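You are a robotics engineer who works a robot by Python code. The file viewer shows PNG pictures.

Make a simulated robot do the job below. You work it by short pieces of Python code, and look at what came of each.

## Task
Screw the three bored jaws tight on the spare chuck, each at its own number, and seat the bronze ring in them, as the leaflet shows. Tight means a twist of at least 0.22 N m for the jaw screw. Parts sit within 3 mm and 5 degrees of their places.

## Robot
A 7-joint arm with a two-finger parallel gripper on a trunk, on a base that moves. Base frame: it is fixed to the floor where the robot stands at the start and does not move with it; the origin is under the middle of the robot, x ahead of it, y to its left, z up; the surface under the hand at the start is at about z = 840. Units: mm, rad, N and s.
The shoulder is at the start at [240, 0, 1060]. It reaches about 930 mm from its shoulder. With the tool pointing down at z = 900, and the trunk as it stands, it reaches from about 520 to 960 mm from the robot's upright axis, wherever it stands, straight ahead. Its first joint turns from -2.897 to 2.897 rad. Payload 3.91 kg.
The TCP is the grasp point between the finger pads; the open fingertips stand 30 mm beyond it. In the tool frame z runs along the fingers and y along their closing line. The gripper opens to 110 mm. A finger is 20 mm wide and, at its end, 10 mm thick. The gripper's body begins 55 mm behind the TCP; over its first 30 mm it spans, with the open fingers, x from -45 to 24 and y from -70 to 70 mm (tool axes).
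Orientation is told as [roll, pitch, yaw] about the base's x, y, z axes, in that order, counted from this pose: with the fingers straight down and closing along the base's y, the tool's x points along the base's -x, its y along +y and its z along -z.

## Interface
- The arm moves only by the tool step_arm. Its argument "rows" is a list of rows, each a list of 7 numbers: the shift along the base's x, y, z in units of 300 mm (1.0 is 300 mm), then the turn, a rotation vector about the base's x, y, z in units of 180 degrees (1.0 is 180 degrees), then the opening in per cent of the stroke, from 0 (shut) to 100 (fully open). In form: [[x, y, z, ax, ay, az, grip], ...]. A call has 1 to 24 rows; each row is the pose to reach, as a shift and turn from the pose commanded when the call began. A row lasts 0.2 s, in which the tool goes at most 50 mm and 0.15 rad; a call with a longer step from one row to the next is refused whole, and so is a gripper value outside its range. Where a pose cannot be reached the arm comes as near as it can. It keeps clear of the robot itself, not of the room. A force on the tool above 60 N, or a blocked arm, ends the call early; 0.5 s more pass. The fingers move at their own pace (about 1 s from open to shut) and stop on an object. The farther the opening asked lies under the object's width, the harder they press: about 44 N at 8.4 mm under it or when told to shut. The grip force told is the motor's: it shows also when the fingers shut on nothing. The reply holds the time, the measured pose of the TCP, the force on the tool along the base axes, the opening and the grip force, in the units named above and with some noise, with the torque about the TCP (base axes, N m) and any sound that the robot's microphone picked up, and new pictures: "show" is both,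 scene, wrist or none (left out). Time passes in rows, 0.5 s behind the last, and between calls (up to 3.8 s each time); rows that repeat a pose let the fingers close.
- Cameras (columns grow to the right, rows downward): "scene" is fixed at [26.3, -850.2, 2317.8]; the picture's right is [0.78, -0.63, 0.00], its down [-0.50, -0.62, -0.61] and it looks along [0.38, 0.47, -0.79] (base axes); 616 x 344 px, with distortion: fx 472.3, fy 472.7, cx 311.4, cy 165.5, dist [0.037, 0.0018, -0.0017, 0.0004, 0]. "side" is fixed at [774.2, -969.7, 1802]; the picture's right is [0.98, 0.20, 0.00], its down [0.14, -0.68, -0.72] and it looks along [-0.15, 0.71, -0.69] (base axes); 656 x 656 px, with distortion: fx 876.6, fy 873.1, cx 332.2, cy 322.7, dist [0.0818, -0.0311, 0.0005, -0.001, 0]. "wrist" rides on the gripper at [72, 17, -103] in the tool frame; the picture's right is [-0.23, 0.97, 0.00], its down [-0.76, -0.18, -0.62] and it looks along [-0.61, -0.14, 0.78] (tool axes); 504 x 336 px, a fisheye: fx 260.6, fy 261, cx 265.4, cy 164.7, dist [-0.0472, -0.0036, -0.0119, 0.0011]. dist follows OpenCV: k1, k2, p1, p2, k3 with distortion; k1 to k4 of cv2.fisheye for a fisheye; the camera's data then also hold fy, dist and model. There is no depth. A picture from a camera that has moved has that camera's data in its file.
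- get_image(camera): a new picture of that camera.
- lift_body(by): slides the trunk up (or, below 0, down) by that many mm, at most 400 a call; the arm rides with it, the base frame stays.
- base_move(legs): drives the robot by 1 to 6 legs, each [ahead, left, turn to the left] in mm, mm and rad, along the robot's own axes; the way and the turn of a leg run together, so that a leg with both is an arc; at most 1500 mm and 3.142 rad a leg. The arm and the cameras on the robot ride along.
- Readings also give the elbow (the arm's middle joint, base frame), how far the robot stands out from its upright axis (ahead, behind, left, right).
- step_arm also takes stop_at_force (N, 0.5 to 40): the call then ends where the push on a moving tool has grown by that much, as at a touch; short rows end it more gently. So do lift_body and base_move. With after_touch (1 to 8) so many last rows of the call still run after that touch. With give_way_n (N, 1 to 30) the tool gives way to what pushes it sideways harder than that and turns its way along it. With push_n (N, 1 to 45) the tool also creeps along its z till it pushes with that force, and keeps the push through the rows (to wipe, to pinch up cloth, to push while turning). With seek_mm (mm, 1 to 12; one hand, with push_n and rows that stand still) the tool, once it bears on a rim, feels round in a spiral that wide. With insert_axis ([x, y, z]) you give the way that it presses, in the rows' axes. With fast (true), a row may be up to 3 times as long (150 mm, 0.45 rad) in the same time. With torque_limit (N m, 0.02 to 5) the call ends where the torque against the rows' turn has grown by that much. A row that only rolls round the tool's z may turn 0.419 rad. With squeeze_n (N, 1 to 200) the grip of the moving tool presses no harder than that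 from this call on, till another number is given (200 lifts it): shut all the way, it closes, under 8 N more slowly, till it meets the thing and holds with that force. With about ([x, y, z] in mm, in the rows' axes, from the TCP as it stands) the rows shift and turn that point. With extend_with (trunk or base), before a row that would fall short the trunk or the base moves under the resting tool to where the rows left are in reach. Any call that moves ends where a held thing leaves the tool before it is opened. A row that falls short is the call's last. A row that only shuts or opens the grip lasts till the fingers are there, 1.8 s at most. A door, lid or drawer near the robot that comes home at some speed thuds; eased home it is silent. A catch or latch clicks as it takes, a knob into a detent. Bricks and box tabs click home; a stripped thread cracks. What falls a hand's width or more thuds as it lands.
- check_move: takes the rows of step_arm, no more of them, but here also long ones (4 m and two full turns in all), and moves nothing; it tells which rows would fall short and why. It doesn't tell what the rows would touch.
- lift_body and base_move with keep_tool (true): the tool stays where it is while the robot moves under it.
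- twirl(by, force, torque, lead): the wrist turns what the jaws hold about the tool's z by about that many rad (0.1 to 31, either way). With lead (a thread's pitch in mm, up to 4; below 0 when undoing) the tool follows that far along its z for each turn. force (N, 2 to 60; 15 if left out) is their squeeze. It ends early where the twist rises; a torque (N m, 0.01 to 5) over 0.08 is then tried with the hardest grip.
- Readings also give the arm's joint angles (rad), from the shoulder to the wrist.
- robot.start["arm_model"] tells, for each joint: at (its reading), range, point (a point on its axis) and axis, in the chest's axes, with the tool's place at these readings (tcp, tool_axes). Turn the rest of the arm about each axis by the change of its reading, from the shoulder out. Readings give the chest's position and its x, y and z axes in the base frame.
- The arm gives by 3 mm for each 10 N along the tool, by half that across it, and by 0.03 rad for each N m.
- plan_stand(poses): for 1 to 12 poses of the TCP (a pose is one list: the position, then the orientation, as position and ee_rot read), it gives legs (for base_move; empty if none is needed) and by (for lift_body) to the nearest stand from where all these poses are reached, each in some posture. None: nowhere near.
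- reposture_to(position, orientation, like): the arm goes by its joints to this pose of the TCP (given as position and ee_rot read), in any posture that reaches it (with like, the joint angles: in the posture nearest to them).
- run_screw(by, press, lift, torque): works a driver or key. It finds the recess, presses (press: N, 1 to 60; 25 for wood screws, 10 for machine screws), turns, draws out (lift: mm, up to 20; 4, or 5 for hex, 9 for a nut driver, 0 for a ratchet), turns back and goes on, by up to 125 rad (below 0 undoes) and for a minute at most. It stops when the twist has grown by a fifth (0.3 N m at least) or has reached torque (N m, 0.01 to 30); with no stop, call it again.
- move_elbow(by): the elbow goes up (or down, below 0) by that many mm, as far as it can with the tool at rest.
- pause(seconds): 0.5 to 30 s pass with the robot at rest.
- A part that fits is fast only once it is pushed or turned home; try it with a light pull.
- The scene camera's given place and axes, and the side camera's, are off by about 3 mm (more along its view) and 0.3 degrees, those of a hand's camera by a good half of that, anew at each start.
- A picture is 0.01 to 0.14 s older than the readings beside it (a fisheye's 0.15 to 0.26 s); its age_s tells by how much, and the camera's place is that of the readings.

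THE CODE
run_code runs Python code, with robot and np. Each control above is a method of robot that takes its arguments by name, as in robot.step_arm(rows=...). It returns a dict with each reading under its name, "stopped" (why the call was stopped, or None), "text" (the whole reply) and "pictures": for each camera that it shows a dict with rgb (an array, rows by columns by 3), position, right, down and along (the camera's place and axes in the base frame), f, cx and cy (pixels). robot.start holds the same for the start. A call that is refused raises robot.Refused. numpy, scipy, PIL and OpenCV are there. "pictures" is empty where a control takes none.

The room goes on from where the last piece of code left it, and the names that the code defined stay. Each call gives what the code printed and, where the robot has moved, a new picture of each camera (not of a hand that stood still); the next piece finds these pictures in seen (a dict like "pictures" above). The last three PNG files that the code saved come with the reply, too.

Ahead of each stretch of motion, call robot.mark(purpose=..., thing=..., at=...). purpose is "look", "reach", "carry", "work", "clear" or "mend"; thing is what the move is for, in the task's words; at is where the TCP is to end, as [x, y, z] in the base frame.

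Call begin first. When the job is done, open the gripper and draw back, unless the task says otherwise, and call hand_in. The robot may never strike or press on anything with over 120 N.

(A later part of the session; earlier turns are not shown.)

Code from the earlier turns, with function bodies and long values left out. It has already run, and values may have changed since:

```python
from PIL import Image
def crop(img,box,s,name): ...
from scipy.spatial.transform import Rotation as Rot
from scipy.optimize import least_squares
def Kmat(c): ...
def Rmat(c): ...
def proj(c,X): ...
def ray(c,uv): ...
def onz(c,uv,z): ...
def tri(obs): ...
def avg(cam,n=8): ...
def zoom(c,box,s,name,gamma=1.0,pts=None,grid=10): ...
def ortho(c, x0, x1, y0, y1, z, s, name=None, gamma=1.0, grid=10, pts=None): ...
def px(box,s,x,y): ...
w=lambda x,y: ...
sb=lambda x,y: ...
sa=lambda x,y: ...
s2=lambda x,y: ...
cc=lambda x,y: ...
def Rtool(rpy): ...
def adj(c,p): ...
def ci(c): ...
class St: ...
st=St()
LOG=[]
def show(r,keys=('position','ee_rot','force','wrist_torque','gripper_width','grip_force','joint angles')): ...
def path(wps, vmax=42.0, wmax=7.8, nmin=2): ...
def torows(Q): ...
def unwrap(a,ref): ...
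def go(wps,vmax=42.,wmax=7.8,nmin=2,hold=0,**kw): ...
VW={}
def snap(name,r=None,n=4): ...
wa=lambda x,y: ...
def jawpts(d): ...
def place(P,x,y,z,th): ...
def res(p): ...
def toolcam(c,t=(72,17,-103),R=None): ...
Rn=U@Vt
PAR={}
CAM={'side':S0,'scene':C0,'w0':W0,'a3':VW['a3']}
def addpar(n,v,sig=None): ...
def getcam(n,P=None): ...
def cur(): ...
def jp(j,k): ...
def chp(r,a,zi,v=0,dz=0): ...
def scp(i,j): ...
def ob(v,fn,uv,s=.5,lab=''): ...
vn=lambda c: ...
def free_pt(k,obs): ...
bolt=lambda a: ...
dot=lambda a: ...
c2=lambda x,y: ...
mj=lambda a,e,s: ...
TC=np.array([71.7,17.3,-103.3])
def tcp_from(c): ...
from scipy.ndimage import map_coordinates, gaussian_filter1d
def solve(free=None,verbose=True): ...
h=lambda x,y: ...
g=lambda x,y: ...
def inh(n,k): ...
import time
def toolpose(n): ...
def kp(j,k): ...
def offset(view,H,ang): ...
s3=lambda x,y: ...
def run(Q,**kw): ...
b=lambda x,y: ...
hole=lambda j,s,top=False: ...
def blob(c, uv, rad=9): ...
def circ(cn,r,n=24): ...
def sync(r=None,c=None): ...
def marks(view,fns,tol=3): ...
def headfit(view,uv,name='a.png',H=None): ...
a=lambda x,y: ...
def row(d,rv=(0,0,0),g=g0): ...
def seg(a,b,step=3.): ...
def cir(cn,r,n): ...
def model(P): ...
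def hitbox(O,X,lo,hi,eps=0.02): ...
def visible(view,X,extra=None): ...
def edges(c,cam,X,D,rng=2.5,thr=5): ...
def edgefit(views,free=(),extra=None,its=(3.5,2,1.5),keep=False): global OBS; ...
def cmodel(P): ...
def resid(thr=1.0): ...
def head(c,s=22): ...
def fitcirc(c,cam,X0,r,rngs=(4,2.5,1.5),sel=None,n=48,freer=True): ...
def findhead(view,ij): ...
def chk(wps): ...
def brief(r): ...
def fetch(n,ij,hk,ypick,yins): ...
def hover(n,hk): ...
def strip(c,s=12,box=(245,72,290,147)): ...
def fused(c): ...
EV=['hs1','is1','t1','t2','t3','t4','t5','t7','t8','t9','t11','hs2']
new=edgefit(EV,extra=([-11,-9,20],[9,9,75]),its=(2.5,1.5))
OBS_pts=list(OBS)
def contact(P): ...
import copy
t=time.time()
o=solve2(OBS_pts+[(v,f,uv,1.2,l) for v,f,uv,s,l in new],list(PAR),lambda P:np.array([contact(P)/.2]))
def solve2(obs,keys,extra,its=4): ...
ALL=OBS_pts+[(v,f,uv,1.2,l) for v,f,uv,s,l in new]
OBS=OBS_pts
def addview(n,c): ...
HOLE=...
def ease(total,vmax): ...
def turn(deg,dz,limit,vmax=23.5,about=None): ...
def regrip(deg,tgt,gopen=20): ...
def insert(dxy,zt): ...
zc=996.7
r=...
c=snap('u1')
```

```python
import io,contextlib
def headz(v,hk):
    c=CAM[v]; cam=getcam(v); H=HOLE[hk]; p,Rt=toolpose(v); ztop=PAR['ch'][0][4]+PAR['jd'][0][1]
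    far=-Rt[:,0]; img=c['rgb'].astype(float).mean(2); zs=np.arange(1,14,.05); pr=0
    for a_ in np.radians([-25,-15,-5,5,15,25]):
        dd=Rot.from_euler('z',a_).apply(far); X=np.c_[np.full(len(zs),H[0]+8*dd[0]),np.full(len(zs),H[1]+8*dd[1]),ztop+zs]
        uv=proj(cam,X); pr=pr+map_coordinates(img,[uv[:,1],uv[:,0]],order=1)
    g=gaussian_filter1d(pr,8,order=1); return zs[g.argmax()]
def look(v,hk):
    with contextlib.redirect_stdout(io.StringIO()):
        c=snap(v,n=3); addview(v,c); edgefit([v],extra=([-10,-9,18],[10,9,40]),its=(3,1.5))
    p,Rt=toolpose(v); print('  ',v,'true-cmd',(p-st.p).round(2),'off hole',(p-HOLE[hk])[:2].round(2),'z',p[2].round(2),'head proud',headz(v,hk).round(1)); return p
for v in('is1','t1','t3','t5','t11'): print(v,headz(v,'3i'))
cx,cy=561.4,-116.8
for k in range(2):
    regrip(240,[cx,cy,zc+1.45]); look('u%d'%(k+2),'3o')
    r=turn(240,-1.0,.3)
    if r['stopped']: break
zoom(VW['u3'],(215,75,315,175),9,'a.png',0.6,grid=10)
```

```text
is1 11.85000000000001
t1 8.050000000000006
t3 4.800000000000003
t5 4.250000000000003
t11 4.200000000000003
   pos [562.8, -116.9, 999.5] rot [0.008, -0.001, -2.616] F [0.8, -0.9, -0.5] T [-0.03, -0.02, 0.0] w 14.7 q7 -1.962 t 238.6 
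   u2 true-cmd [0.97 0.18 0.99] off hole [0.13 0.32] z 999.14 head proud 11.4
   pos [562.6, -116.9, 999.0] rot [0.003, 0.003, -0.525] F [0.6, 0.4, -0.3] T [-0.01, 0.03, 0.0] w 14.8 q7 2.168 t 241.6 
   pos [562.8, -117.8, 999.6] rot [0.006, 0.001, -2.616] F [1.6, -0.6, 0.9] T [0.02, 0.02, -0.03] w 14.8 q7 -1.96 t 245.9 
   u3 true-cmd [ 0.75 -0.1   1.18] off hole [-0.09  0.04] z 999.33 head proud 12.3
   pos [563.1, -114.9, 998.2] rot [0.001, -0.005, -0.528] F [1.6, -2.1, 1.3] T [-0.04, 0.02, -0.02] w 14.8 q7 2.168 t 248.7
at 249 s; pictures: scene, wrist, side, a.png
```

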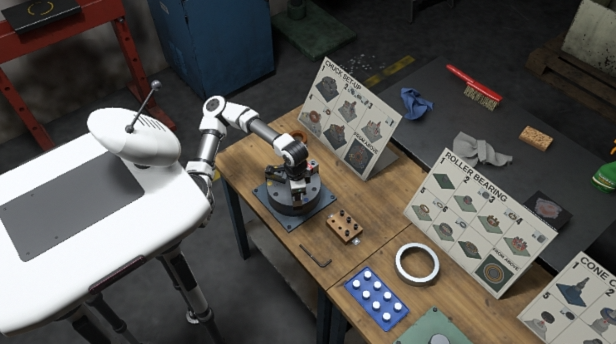

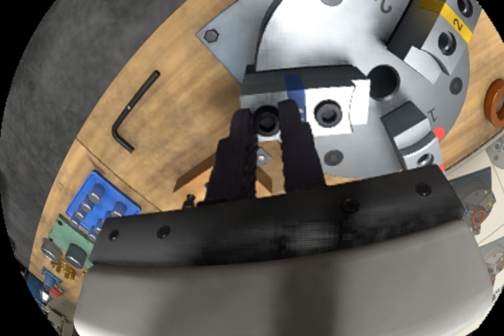

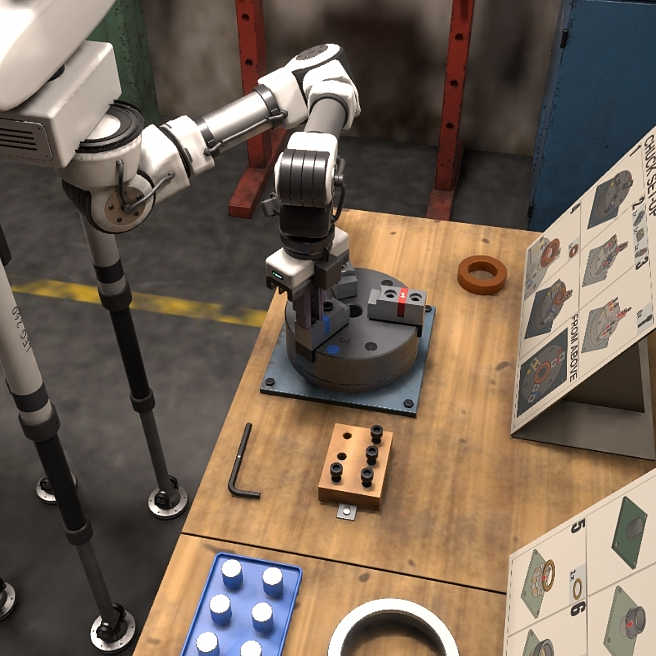

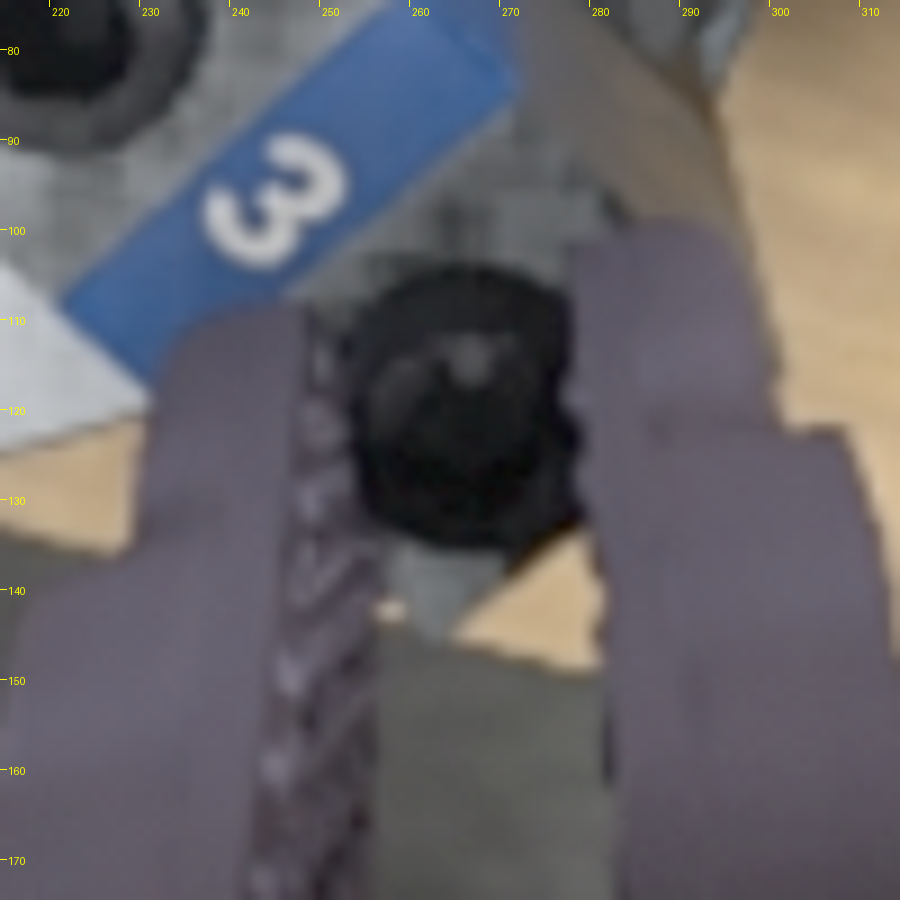

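```python
def headz(v,hk):
    c=CAM[v]; cam=getcam(v); H=HOLE[hk]; p,Rt=toolpose(v); ztop=PAR['ch'][0][4]+PAR['jd'][0][1]
    far=-Rt[:,0]; img=c['rgb'].astype(float).mean(2); zs=np.arange(0,15,.05); out=[]
    for a_ in np.radians(np.arange(-30,31,6)):
        dd=Rot.from_euler('z',a_).apply(far); X=np.c_[np.full(len(zs),H[0]+8*dd[0]),np.full(len(zs),H[1]+8*dd[1]),ztop+zs]
        uv=proj(cam,X); pr=np.log(15+map_coordinates(img,[uv[:,1],uv[:,0]],order=1))
        out.append(zs[gaussian_filter1d(pr,10,order=1).argmax()])
    return np.median(out)
for v in('is1','t1','t3','t5','t11'): print(v,headz(v,'3i'))
for v in('u2','u3'): print(v,headz(v,'3o'))
Image.fromarray(np.concatenate([strip(VW[k],12,(245,95,290,147)) for k in('u2','u3')]+[strip(seen['wrist'],12,(245,95,290,147))],1)).save('a.png')
```

```text
is1 11.0
t1 2.4000000000000004
t3 4.1000000000000005
t5 3.85
t11 3.8000000000000003
u2 10.05
u3 8.9
at 249 s; pictures: a.png
```

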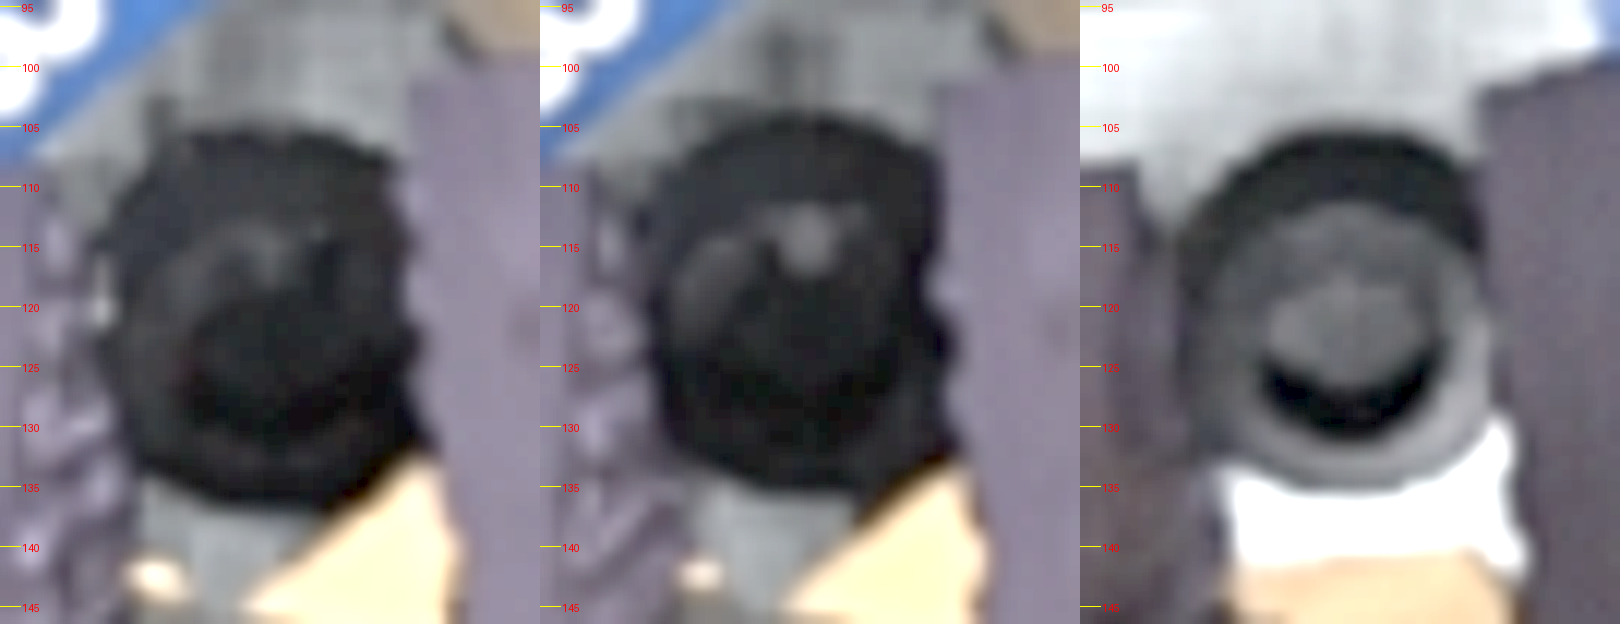

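```python
def strokes(k0,cx,cy,zc,hk,tag,deg=240,kmax=10):
    for k in range(k0,kmax+1):
        z0,dz=(1.45,-1.) if k<=5 else (1.0,-.7) if k==6 else (.6,-.35)
        regrip(deg,[cx,cy,zc+z0]); look('%s%d'%(tag,k),hk)
        r=turn(deg,dz,.3)
        if r['stopped']: return r
    return r
r=strokes(4,cx,cy,zc,'3o','u',kmax=9)
print(st.p,st.yaw)
look('uend','3o'); zoom(VW['uend'],(215,75,315,175),9,'a.png',0.6,grid=10)
```

```text
pos [563.4, -116.5, 999.4] rot [0.005, 0.001, -2.614] F [0.6, -0.6, -0.2] T [-0.02, -0.03, -0.01] w 14.8 q7 -1.97 t 253.0 
   u4 true-cmd [1.12 0.22 0.86] off hole [0.28 0.36] z 999.01 head proud 7.9
   pos [561.7, -116.5, 996.6] rot [0.003, -0.003, -0.525] F [1.5, 1.0, -0.3] T [-0.1, 0.07, 0.0] w 14.8 q7 2.161 t 255.8 
   pos [562.5, -116.6, 998.3] rot [0.003, 0.004, -2.615] F [0.0, -0.5, 1.7] T [0.02, -0.06, 0.01] w 13.3 q7 -1.97 t 260.0 
   u5 true-cmd [1.44 0.18 0.92] off hole [0.6  0.33] z 999.07 head proud 7.3
   pos [562.7, -116.7, 998.5] rot [0.0, 0.001, -0.531] F [1.0, 0.4, 3.3] T [0.0, 0.02, 0.04] w 13.2 q7 2.166 t 263.0 
   pos [562.2, -116.7, 997.3] rot [0.007, 0.0, -2.62] F [1.6, -0.7, 0.8] T [0.07, 0.0, 0.0] w 13.3 q7 -1.965 t 266.9 
   u6 true-cmd [1.06 0.56 0.46] off hole [0.23 0.71] z 998.16 head proud 10.7
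   pos [561.5, -117.7, 998.0] rot [0.004, -0.002, -0.523] F [0.7, -0.1, 0.1] T [-0.15, 0.09, 0.0] w 13.2 q7 2.155 t 269.8 
   pos [561.8, -117.8, 998.1] rot [0.003, 0.0, -2.613] F [0.1, 0.4, 1.0] T [0.03, -0.01, 0.0] w 13.2 q7 -1.96 t 274.1 
   u7 true-cmd [1.01 0.02 0.75] off hole [0.17 0.16] z 998.05 head proud 5.2
   pos [561.8, -117.8, 998.1] rot [-0.003, -0.003, -0.038] F [-0.3, -0.5, 1.3] T [0.03, -0.06, 0.17] w 13.3 q7 1.684 t 276.9 stopped in row 12: the torque grew by the amount asked; the commanded pose is now the measured one
[ 561.4        -116.8         996.99057486] -2.1772396214971224
   uend true-cmd [ 0.66 -0.32  0.65] off hole [-0.17 -0.18] z 997.64 head proud 4.2
at 277 s; pictures: scene, wrist, side, a.png
```

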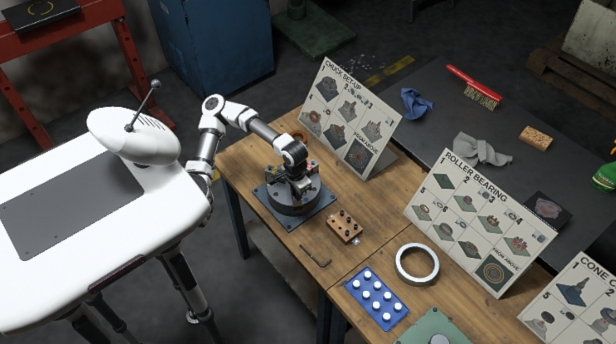

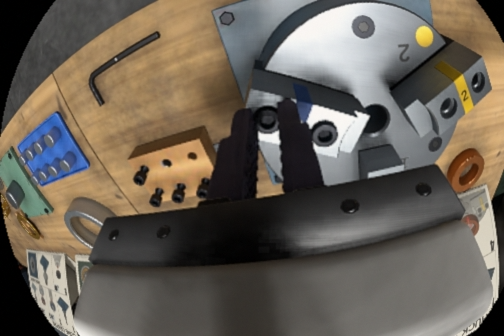

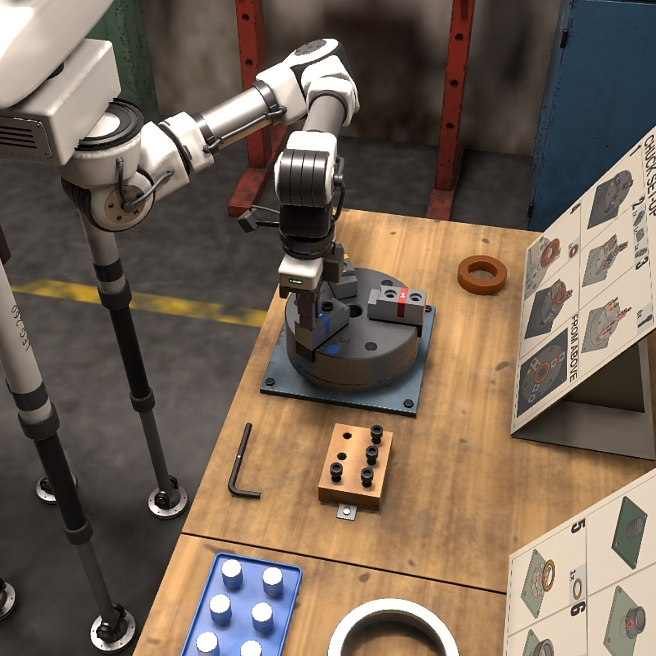

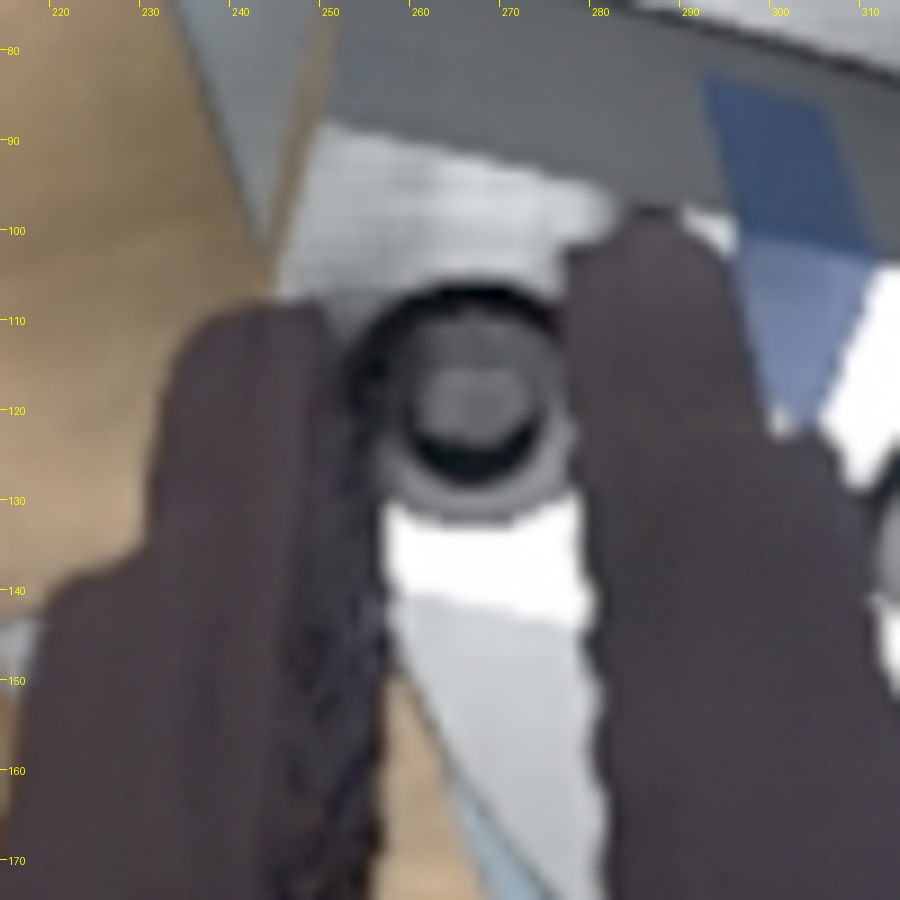

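```python
def firm(a=.03,n=2):
    rows=[[0.,0.,0.,0.,0.,float(-a*min(1,(i+1)/n)/np.pi),0.] for i in range(n+2)]
    r=robot.step_arm(rows=rows); LOG.append(r); st.yaw-=np.degrees(a); brief(r); return r
r=firm(.03)
r=robot.pause(seconds=.5); LOG.append(r); brief(r)
```

```text
pos [561.9, -117.8, 998.1] rot [-0.004, -0.006, -0.058] F [0.0, -0.53, 0.19] T [0.01, 0.04, 0.41] w 13.4 q7 1.703 t 277.7 
   pos [561.9, -117.8, 998.1] rot [-0.003, -0.003, -0.059] F [-0.28, -0.2, 0.31] T [-0.05, 0.06, 0.31] w 13.4 q7 1.705 t 278.2
at 278 s; pictures: scene, wrist, side
```

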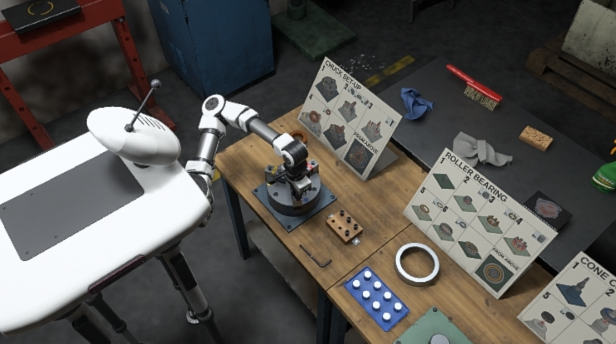

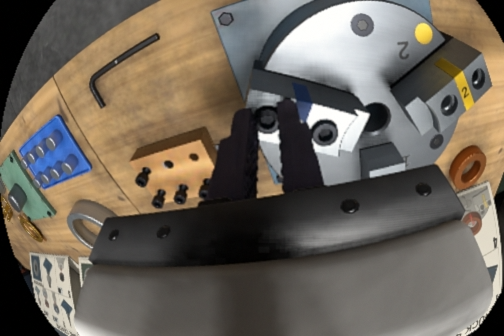

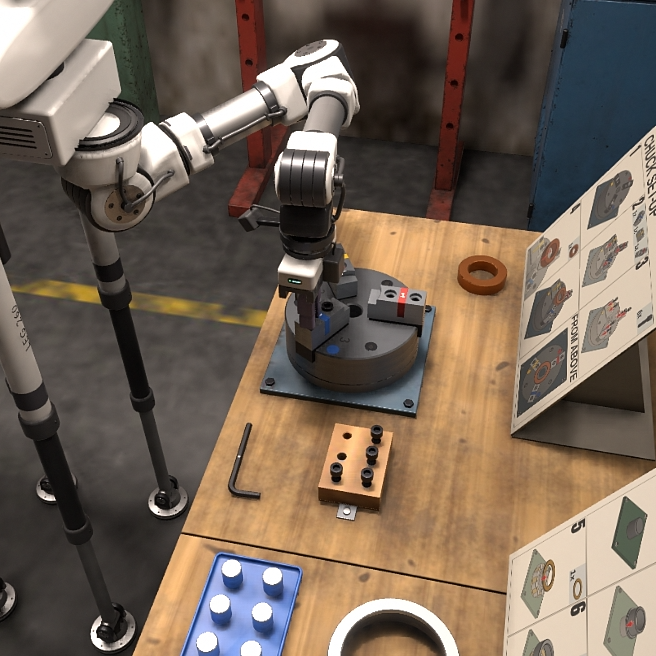

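```python
def release(tilt):
    rows=[[0.,0.,.3/300,float(-tilt[0]/np.pi),float(-tilt[1]/np.pi),0.,23.]]
    r=robot.step_arm(rows=rows); LOG.append(r); st.p=st.p+[0,0,.3]; st.g=23; brief(r)
def fetch(n,ij,hk,ypick,yins,tilt=(0,0)):
    S=scp(*ij)(cur())[0]; H=HOLE[hk]
    robot.mark(purpose='clear',thing='jaw screw',at=[float(st.p[0]),float(st.p[1]),1015])
    x,y=st.p[:2]; y0=st.yaw
    release(tilt)
    robot.mark(purpose='reach',thing='jaw screw',at=[float(S[0]),float(S[1]),913])
    m=lambda f:np.array([x,y])+(S[:2]-[x,y])*f
    r=go([(x,y,1012,y0+(ypick-y0)*.04,23),(*m(.3),1026,y0+(ypick-y0)*.35,24),(*m(.85),1005,y0+(ypick-y0)*.8,25),(*(S[:2]-[.7,0]),935,ypick,25)],vmax=38,wmax=8.3,hold=1)
    v='as%d'%n; c=snap(v); addview(v,c)
    X,rr,err,pts=findhead(v,ij); p,Rt=toolpose(v)
    d=(X+Rt@[.4,0,0]-p)[:2]
    print('head',X.round(2),round(rr,2),round(err,2),'tool',p.round(2),'corr',d.round(2))
    zoom(c,(200,50,340,170),6,'b.png',0.6,pts=pts)
    assert np.linalg.norm(d)<3.5 and 7.4<rr<8.7 and err<.5
    x,y=st.p[:2]+d
    Q=path([(x,y,913.0,ypick,23)],vmax=14); r=run(np.r_[Q,[[x,y,913.0,ypick,0]]])
    assert 12<r['gripper_width']<18
    robot.mark(purpose='carry',thing='jaw screw',at=[float(H[0]),float(H[1]),999])
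    m=lambda f:np.array([x,y])+(H[:2]-[x,y])*f; w_=lambda f:ypick+(yins-ypick)*f
    r=go([(x,y,945,ypick,0),(*m(.06),1010,w_(.2),0),(*m(.45),1062,w_(.6),0),(*m(.85),1063,w_(.88),0),(*(H[:2]-[.9,0]),1048,yins,0)],vmax=36,wmax=8.3,hold=1)
    return hover(n,hk)
def hover(n,hk):
    H=HOLE[hk]; v='hs%d'%n; c=snap(v,n=10); addview(v,c); new=edgefit([v],extra=([-9,-9,20],[9,9,75]))
    p,Rt=toolpose(v); tc=getcam('tool')
    d=(H-(p+Rt@[0,0,45]))[:2]; print('corr',d.round(2),'true-cmd',(p-st.p).round(2))
    P2=np.r_[proj(tc,circ([0,0,22.5],8)),proj(tc,circ([0,0,69],4.4)),proj(getcam(v),circ([H[0],H[1],967.4],8.4))]
    zoom(c,(225,55,305,145),10,'a.png',0.5,pts=P2,grid=5)
    S_=avg('side',8); sc_=getcam('side'); u=proj(sc_,[p+Rt@[0,0,z] for z in (30,50,69)]+[[H[0],H[1],967.4]]); u0=u[2].round().astype(int)
    zoom(S_,(u0[0]-25,u0[1]-35,u0[0]+25,u0[1]+20),14,'c.png',0.55,pts=u,grid=5)
    return d,p-st.p
# check the first screw against the new overlay
tc=getcam('tool'); print(proj(tc,[[-8,0,22.5],[4.4,0,69]]))
chk([(678,-227,935,120,22),(678,-227,913,120,22),(678,-227,1000,140,22),(663,-38,1048,230,22),(663,-38,998,230,22),(663,-38,998,110,22),(663,-38,998,-10,22)])
d,off=fetch(3,(1,1),'1i',120,230,tilt=(-.003,-.003))
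```

```text
[[269.9974971  136.1776552 ]
 [265.24590941  87.21491362]]
every row is in reach
   pos [562.6, -117.0, 998.3] rot [-0.001, -0.001, -0.067] F [-0.3, -0.2, 0.3] T [0.01, 0.0, 0.0] w 25.8 q7 1.712 t 279.2 
position:[677.6, -227.5, 935.8] | ee_rot:[-0.003, -0.002, 2.091] | force:[0.4, 0.8, 0.2] | wrist_torque:[-0.01, 0.0, -0.03] | gripper_width:26.5 | grip_force:0.1 | joint angles:[-0.44, 1.866, 1.609, 1.813, 1.293, 1.466, -0.302] | stopped: None | t 283.1
   > joints allow a turn about the tool's z of: [3.316, -2.793]
as3 cam in tool [  73.3   16.1 -103. ] cmd [ 677. -227.  935.  120.]
head [ 678.77 -228.37  891.28] 7.72 0.16 tool [ 678.05 -227.63  935.51] corr [ 0.92 -1.09]
position:[680.1, -228.2, 913.3] | ee_rot:[-0.003, -0.002, 2.089] | force:[0.2, 0.2, -0.3] | wrist_torque:[0.03, 0.0, 0.03] | gripper_width:14.4 | grip_force:44.6 | joint angles:[-0.433, 1.84, 1.644, 1.82, 1.328, 1.438, -0.307] | stopped: None | t 284.8
   > joints allow a turn about the tool's z of: [3.316, -2.793]
position:[664.0, -39.1, 1048.9] | ee_rot:[-0.002, -0.002, -2.27] | force:[-0.5, -0.7, -0.8] | wrist_torque:[0.02, 0.01, 0.03] | gripper_width:14.4 | grip_force:44.3 | joint angles:[-0.969, 1.943, 1.304, 1.937, 1.124, 1.67, -1.913] | stopped: None | t 288.6
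   > joints allow a turn about the tool's z of: [4.887, -1.047]
hs3 cam in tool [  72.9   16.7 -103.2] cmd [ 662.1  -38.2 1048.   230. ]
rms 1.08
rms 0.73
rms 0.68
hs3 268 tool [ 662.74  -39.54 1050.03] [  -0.25   -0.1  -130.82]
corr [0.47 1.26] true-cmd [ 0.63 -1.32  2.03]
at 289 s; pictures: scene, wrist, side, b.png, a.png, c.png
```

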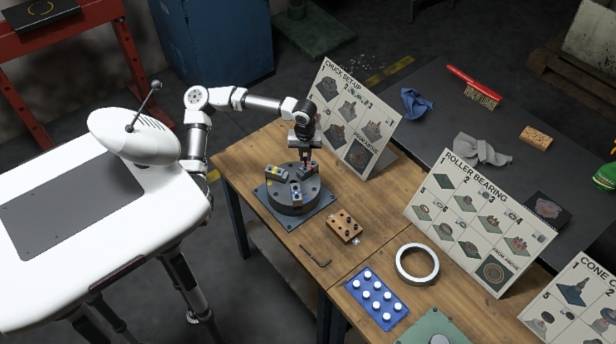

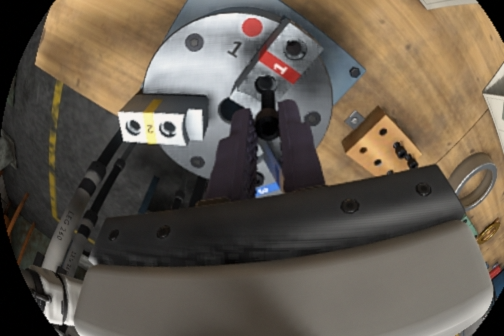

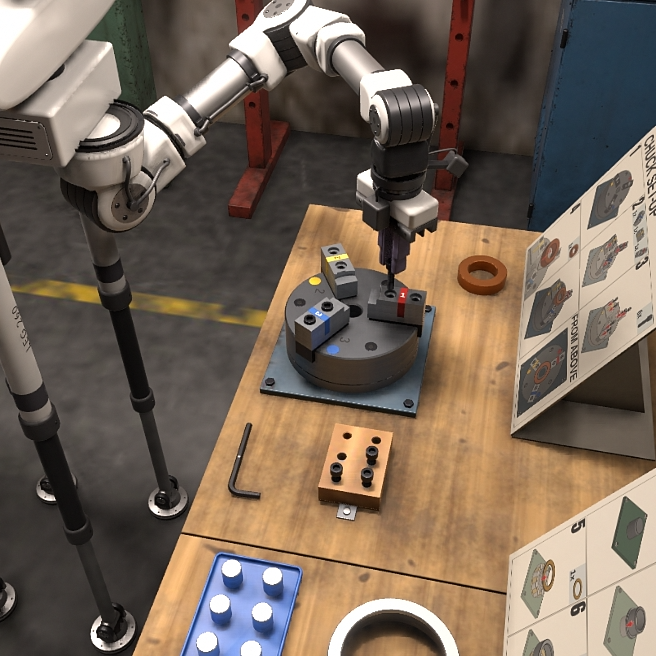

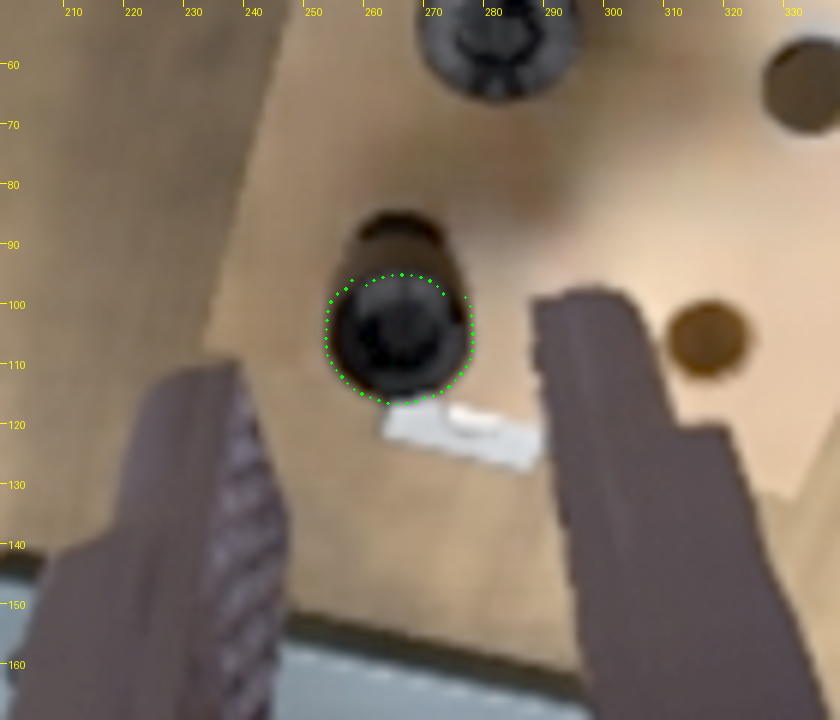

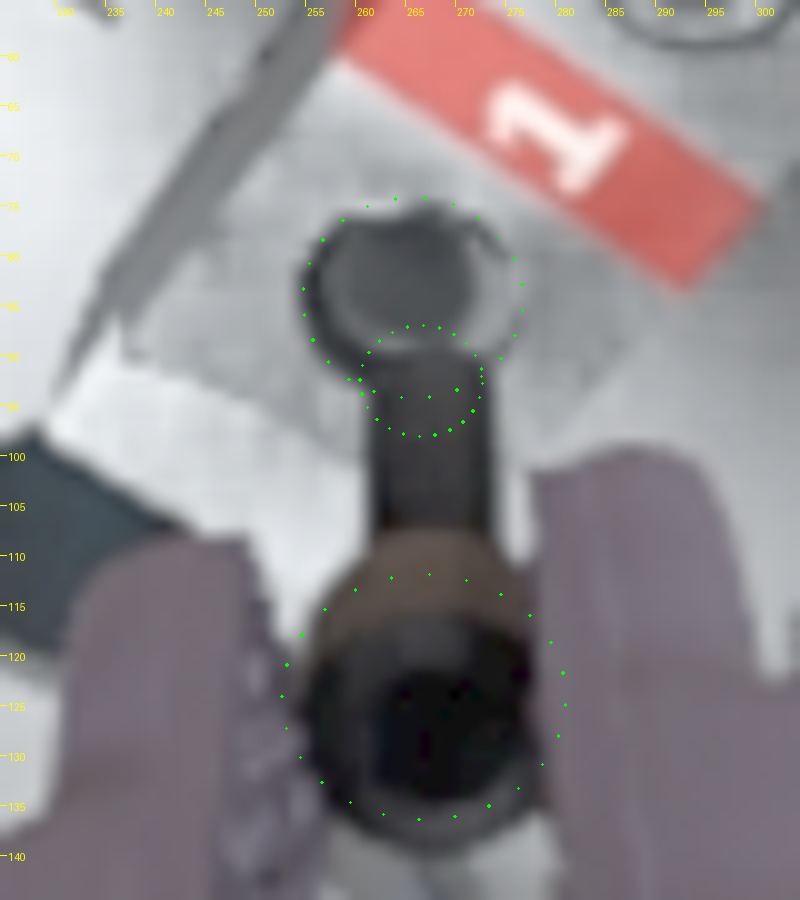

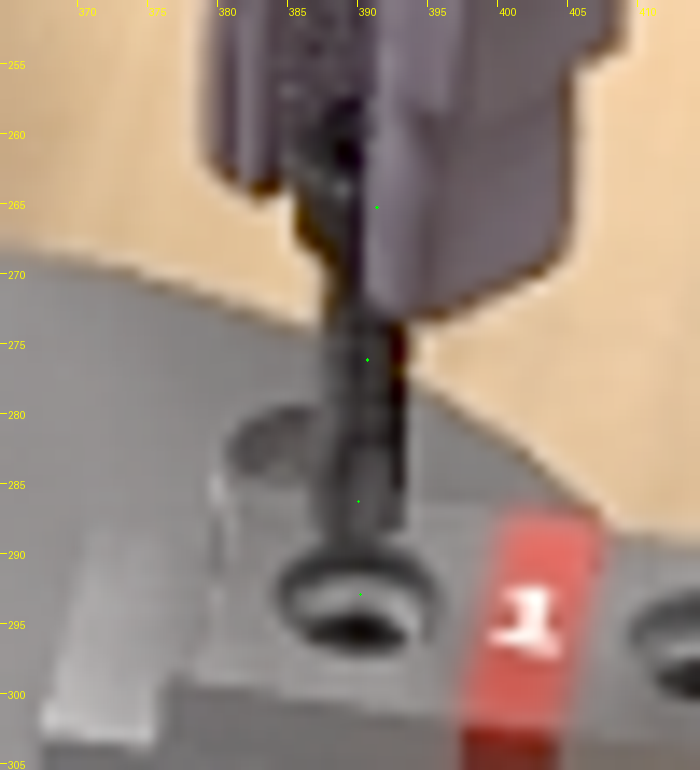

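```python
r=robot.pause(seconds=.5); LOG.append(r); brief(r)
d,off=hover(3,'1i')
```

```text
pos [664.1, -39.2, 1049.0] rot [-0.004, -0.002, -2.272] F [0.3, 0.22, -0.41] T [-0.01, -0.02, 0.04] w 14.4 q7 -1.913 t 289.1 
hs3 cam in tool [  72.8   16.5 -103.2] cmd [ 662.1  -38.2 1048.   230. ]
rms 0.86
rms 0.54
rms 0.5
hs3 265 tool [ 663.01  -38.03 1048.34] [  -0.24   -0.05 -130.12]
corr [ 0.18 -0.28] true-cmd [0.89 0.19 0.34]
at 289 s; pictures: scene, wrist, side, a.png, c.png
```

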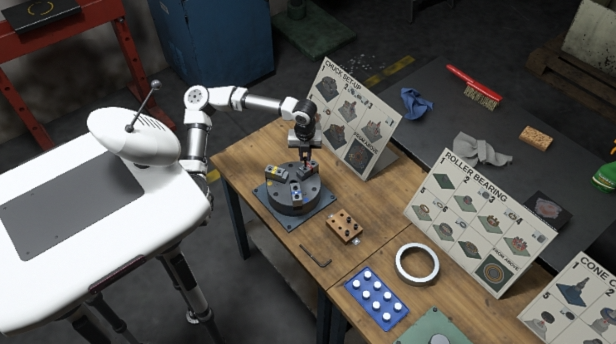

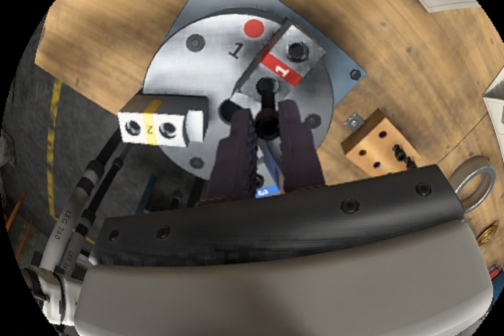

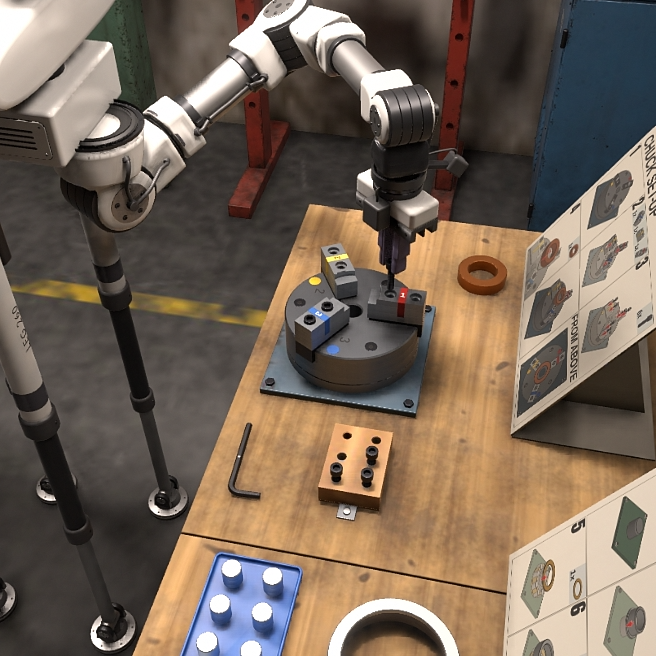

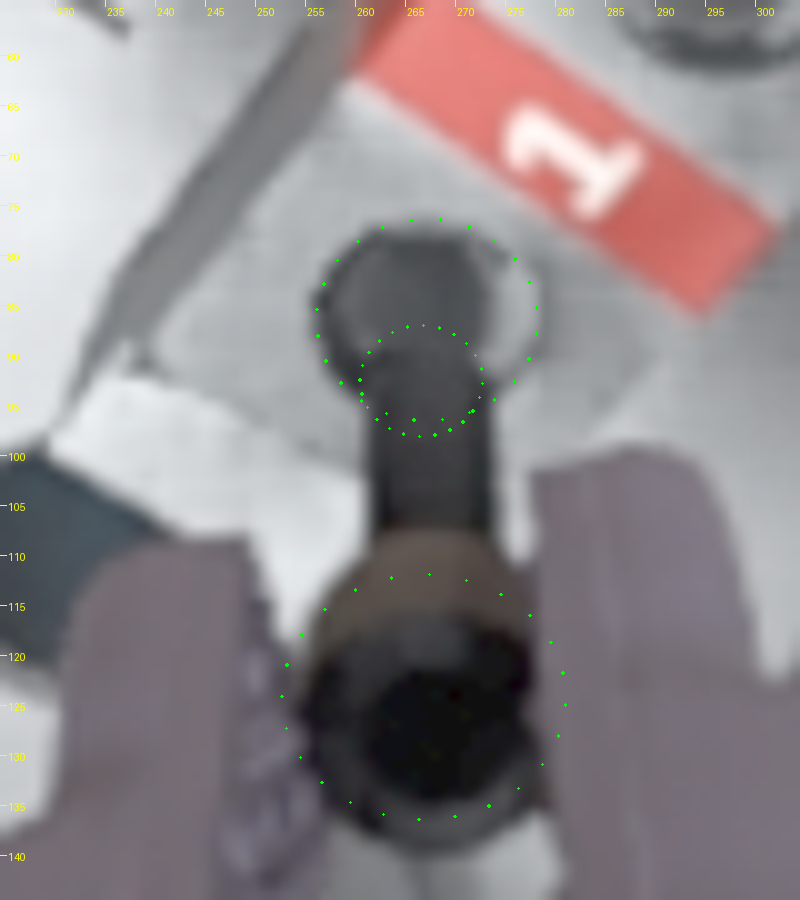

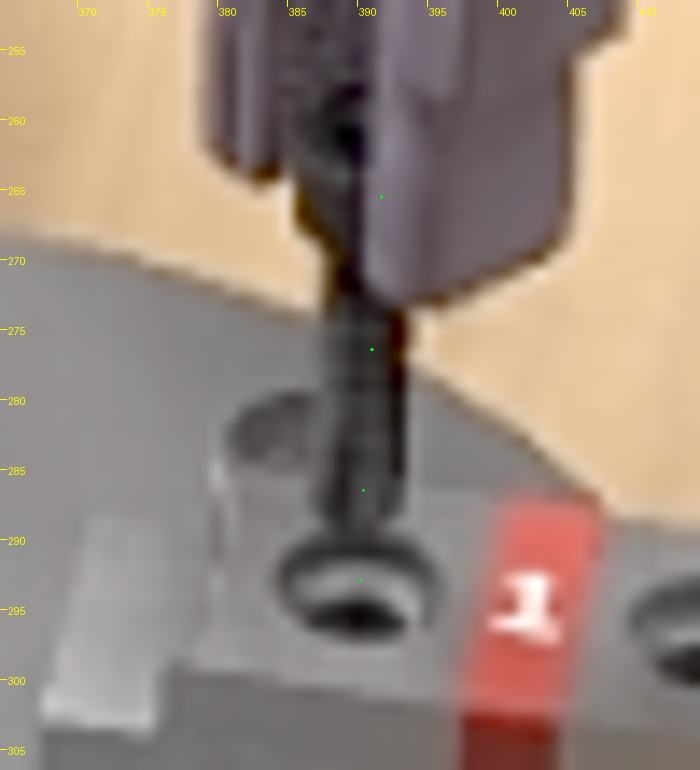

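```python
def drive(hk,tag,d,off,sx,deg=240):
    H=HOLE[hk]; xt=np.array([-np.cos(np.radians(st.yaw)),-np.sin(np.radians(st.yaw)),0])
    cx,cy=(H-off)[:2]; zc=997.5-off[2]*.8
    r=insert(d-sx*xt[:2],zc+1.5)
    if r['stopped']: return r
    robot.mark(purpose='work',thing='jaw screw',at=[float(H[0]),float(H[1]),997.7])
    r=turn(deg,-.9,.3,about=sx*xt)
    if r['stopped']: return r
    n=int(np.ceil(1640/deg)); p_=deg/240
    for k in range(2,n+2):
        z0,dz=(.6+p_,-p_) if k<=n-2 else (.5+.7*p_,-.7*p_) if k==n-1 else (.75,-.35)
        regrip(deg,[cx,cy,zc+z0]); p=look('%s%d'%(tag,k),hk)
        zc+=.4*((997.5-(p[2]-st.p[2]))-zc); e=(p-H)[:2]; cx-=.25*e[0]; cy-=.25*e[1]
        r=turn(deg,dz,.3)
        if r['stopped']: break
    return r
r=drive('1i','v',d,off,-1.5)
if r['stopped'] and 'torque' in r['stopped']:
    look('vend','1i'); zoom(VW['vend'],(215,75,315,175),9,'a.png',0.6,grid=10)
```

```text
position:[663.6, -36.4, 1001.0] | ee_rot:[-0.004, -0.002, -2.272] | force:[0.1, 1.3, 0.1] | wrist_torque:[0.05, 0.06, -0.02] | gripper_width:14.4 | grip_force:44.0 | joint angles:[-0.97, 1.894, 1.389, 1.997, 1.201, 1.599, -1.93] | stopped: None | t 291.6
   > joints allow a turn about the tool's z of: [4.887, -1.047]
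   pos [661.3, -36.8, 999.6] rot [-0.004, 0.001, -0.181] F [-0.5, -0.3, 2.7] T [-0.01, 0.05, 0.02] w 14.4 q7 2.22 t 294.4 
   pos [663.6, -38.2, 1001.0] rot [0.0, 0.001, -2.27] F [-0.8, 1.1, -0.6] T [0.01, 0.02, 0.01] w 14.4 q7 -1.929 t 298.8 
   v2 true-cmd [0.87 0.61 0.26] off hole [-0.02  0.42] z 999.09 head proud 9.2
   pos [662.9, -37.6, 998.1] rot [0.0, 0.003, -0.181] F [0.2, 0.4, -0.1] T [0.01, 0.04, 0.0] w 14.4 q7 2.208 t 301.6 
   pos [663.1, -38.0, 1000.6] rot [0.003, -0.001, -2.267] F [-1.3, 0.9, -0.3] T [0.01, -0.01, 0.0] w 14.4 q7 -1.93 t 305.7 
   v3 true-cmd [0.9  0.58 0.75] off hole [0.01 0.28] z 999.59 head proud 8.2
   pos [662.8, -38.1, 999.3] rot [0.004, -0.002, -0.179] F [0.3, -0.1, 0.0] T [0.0, -0.01, -0.01] w 14.4 q7 2.208 t 308.5 
   pos [662.5, -37.3, 1000.8] rot [0.001, -0.001, -2.267] F [-1.2, 0.0, 1.5] T [0.0, 0.02, 0.03] w 13.4 q7 -1.929 t 312.6 
   v4 true-cmd [0.68 0.47 1.47] off hole [-0.21  0.1 ] z 1000.11 head proud 7.1
   pos [663.5, -38.1, 1000.5] rot [0.0, -0.001, -0.178] F [0.5, -0.1, 2.1] T [0.02, 0.03, 0.0] w 13.4 q7 2.21 t 315.4 
   pos [663.2, -38.2, 1000.6] rot [0.002, 0.0, -2.27] F [-1.0, -0.2, 0.8] T [-0.06, -0.01, 0.02] w 13.4 q7 -1.923 t 319.7 
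   v5 true-cmd [0.76 0.6  1.01] off hole [-0.08  0.2 ] z 999.24 head proud 6.2
   pos [663.0, -37.5, 998.1] rot [0.002, -0.003, -0.178] F [-0.1, 0.5, 3.4] T [0.0, 0.04, -0.01] w 13.4 q7 2.208 t 322.5 
   pos [662.5, -38.0, 998.2] rot [-0.002, -0.001, -2.267] F [-2.9, 1.5, -0.1] T [0.04, 0.09, 0.02] w 13.4 q7 -1.934 t 326.6 
   v6 true-cmd [0.43 0.13 0.48] off hole [-0.39 -0.32] z 998.25 head proud 5.0
   pos [663.8, -38.6, 997.2] rot [-0.001, 0.0, -0.176] F [1.8, 1.9, 0.2] T [0.02, -0.02, 0.09] w 13.4 q7 2.203 t 329.5 
   pos [663.4, -38.8, 998.8] rot [0.001, -0.001, -2.266] F [-1.3, 0.8, -0.8] T [0.06, 0.06, 0.01] w 13.4 q7 -1.936 t 333.8 
   v7 true-cmd [0.39 0.27 0.34] off hole [-0.33 -0.09] z 997.85 head proud 4.2
   pos [663.5, -38.6, 998.4] rot [-0.001, 0.002, 0.539] F [-0.2, -0.5, -0.6] T [0.02, 0.0, 0.18] w 13.5 q7 1.494 t 336.5 stopped in row 12: the torque grew by the amount asked; the commanded pose is now the measured one
   vend true-cmd [0.44 0.41 0.65] off hole [-0.28  0.04] z 997.87 head proud 4.1
at 336 s; pictures: scene, wrist, side, a.png
```

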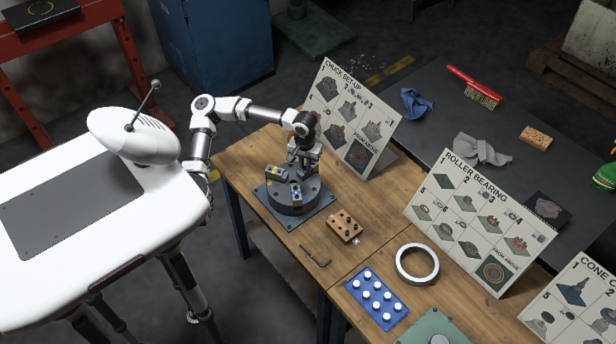

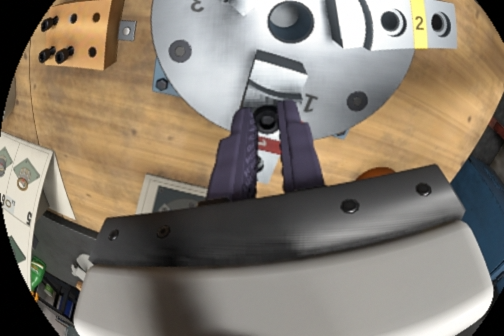

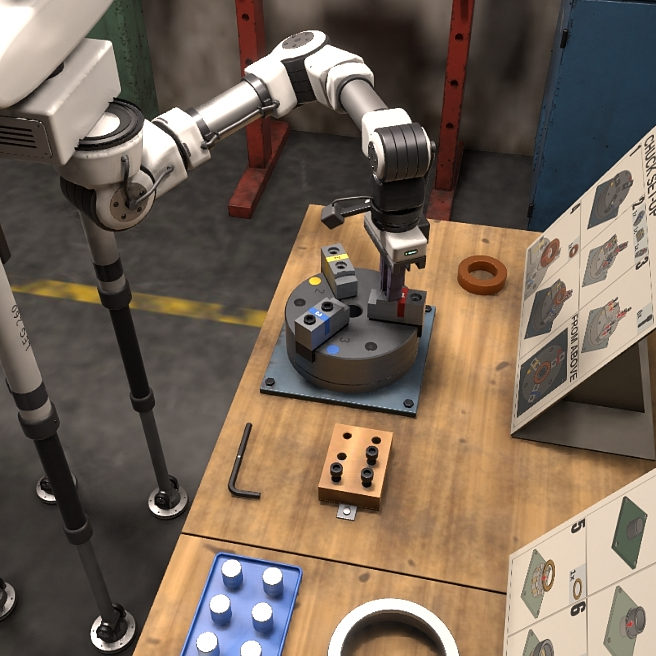

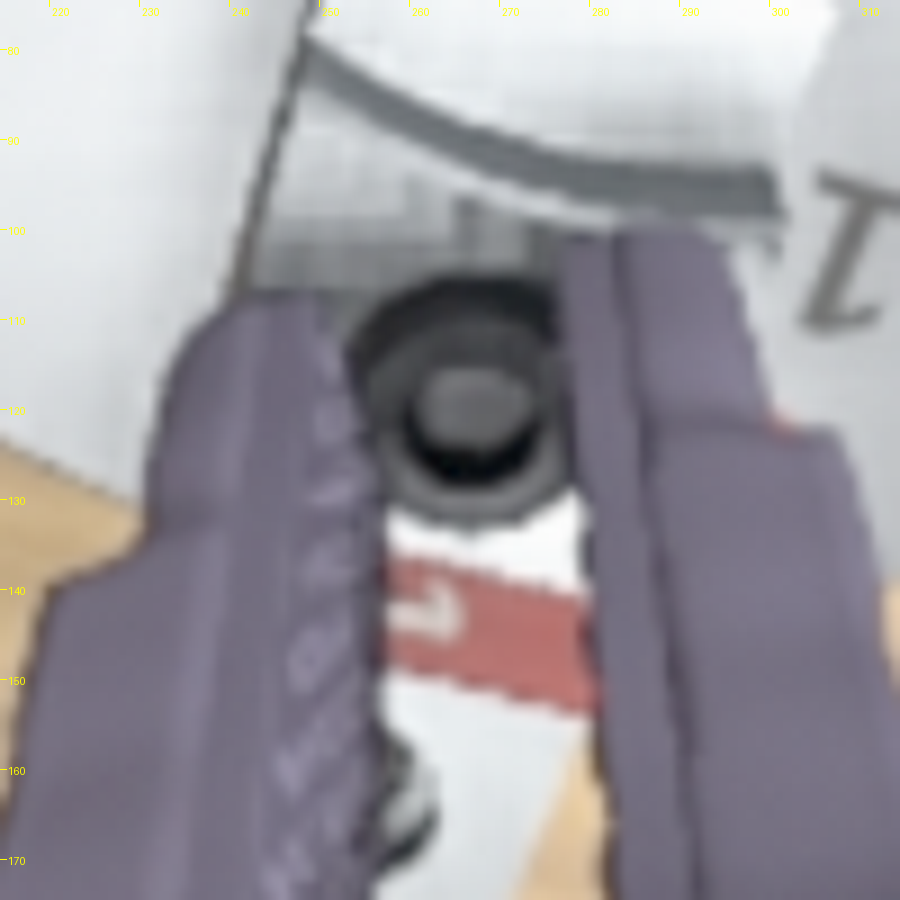

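```python
def finish():
    tilt=np.array(LOG[-1]['ee_rot'][:2])
    r=firm(.03); r2=robot.pause(seconds=.5); LOG.append(r2); brief(r2)
    return (r['wrist_torque'][2]+r2['wrist_torque'][2])/2,tilt
def fetch(n,ij,hk,ypick,yins,tilt=(0,0)):
    S=scp(*ij)(cur())[0]; H=HOLE[hk]
    robot.mark(purpose='clear',thing='jaw screw',at=[float(st.p[0]),float(st.p[1]),1015])
    x,y=st.p[:2]; y0=st.yaw
    release(tilt)
    robot.mark(purpose='reach',thing='jaw screw',at=[float(S[0]),float(S[1]),913])
    m=lambda f:np.array([x,y])+(S[:2]-[x,y])*f
    r=go([(x,y,1012,y0+(ypick-y0)*.04,23),(*m(.3),1026,y0+(ypick-y0)*.35,24),(*m(.85),1005,y0+(ypick-y0)*.8,25),(*(S[:2]-[.7,0]),935,ypick,25)],vmax=38,wmax=8.3,hold=2)
    v='as%d'%n; c=snap(v); addview(v,c)
    X,rr,err,pts=findhead(v,ij); p,Rt=toolpose(v)
    d=(X-p)[:2]
    print('head',X.round(2),round(rr,2),round(err,2),'tool',p.round(2),'corr',d.round(2))
    zoom(c,(200,50,340,170),6,'b.png',0.6,pts=pts)
    assert np.linalg.norm(d)<3.5 and 7.3<rr<8.7 and err<.5
    x,y=st.p[:2]+d*.6
    Q=path([(x,y,913.0,ypick,23)],vmax=14); r=run(np.r_[Q,[[x,y,913.0,ypick,0]]])
    assert 12<r['gripper_width']<18
    robot.mark(purpose='carry',thing='jaw screw',at=[float(H[0]),float(H[1]),999])
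    m=lambda f:np.array([x,y])+(H[:2]-[x,y])*f; w_=lambda f:ypick+(yins-ypick)*f
    r=go([(x,y,945,ypick,0),(*m(.06),1010,w_(.2),0),(*m(.45),1062,w_(.6),0),(*m(.85),1063,w_(.88),0),(*(H[:2]-[.8,.3]),1048,yins,0)],vmax=36,wmax=8.3)
    r=robot.pause(seconds=.5); LOG.append(r)
    return hover(n,hk)
T,tilt=finish(); print('held twist',T,tilt)
assert T>.27
chk([(678,-263,935,125,22),(678,-263,913,125,22),(678,-263,1000,140,22),(699,-38,1048,230,22),(699,-38,998,230,22),(699,-38,998,110,22),(699,-38,998,-10,22)])
d,off=fetch(4,(1,0),'1o',125,230,tilt=tilt*.7)
```

```text
pos [663.6, -38.5, 998.4] rot [0.001, 0.003, 0.521] F [-1.46, -2.04, 0.42] T [-0.11, 0.05, 0.38] w 13.5 q7 1.515 t 337.3 
   pos [663.6, -38.5, 998.5] rot [0.001, 0.006, 0.516] F [-1.83, -2.25, 0.28] T [-0.06, 0.04, 0.28] w 13.5 q7 1.517 t 337.8 
held twist 0.33 [-0.001  0.002]
every row is in reach
   pos [662.5, -37.5, 997.5] rot [-0.001, 0.004, 0.509] F [-0.1, 0.3, -0.5] T [-0.02, 0.0, -0.01] w 25.5 q7 1.527 t 338.6 
position:[677.6, -262.0, 934.8] | ee_rot:[0.001, 0.002, 2.179] | force:[-1.0, -0.6, -0.2] | wrist_torque:[0.03, -0.01, 0.01] | gripper_width:27.6 | grip_force:0.1 | joint angles:[-0.349, 1.84, 1.6, 1.751, 1.312, 1.494, -0.424] | stopped: None | t 342.2
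   > mean force: [-0.19, -0.21, -0.14]
   > joints allow a turn about the tool's z of: [3.316, -2.618]
as4 cam in tool [  73.5   17.5 -103.1] cmd [ 677. -263.  935.  125.]
head [ 677.24 -263.13  891.28] 7.86 0.24 tool [ 677.89 -262.76  934.96] corr [-0.65 -0.37]
position:[678.2, -261.7, 914.0] | ee_rot:[-0.001, 0.002, 2.177] | force:[1.1, 0.7, 0.9] | wrist_torque:[0.04, 0.0, -0.03] | gripper_width:14.6 | grip_force:43.6 | joint angles:[-0.346, 1.815, 1.634, 1.761, 1.346, 1.466, -0.431] | stopped: None | t 343.8
   > joints allow a turn about the tool's z of: [3.316, -2.618]
position:[699.8, -38.0, 1050.0] | ee_rot:[0.0, 0.001, -2.273] | force:[-0.6, -0.2, 0.1] | wrist_torque:[-0.02, 0.0, -0.03] | gripper_width:14.6 | grip_force:44.0 | joint angles:[-0.904, 1.955, 1.367, 1.819, 1.148, 1.663, -1.841] | stopped: None | t 347.4
   > joints allow a turn about the tool's z of: [4.887, -1.222]
hs4 cam in tool [  71.9   16.9 -103.3] cmd [ 698.2  -38.6 1048.   230. ]
rms 0.97
rms 0.5
rms 0.43
hs4 226 tool [ 699.56  -37.61 1048.94] [  -0.06    0.14 -130.22]
corr [-0.58 -0.79] true-cmd [1.34 0.98 0.94]
at 348 s; pictures: scene, wrist, side, b.png, a.png, c.png
```

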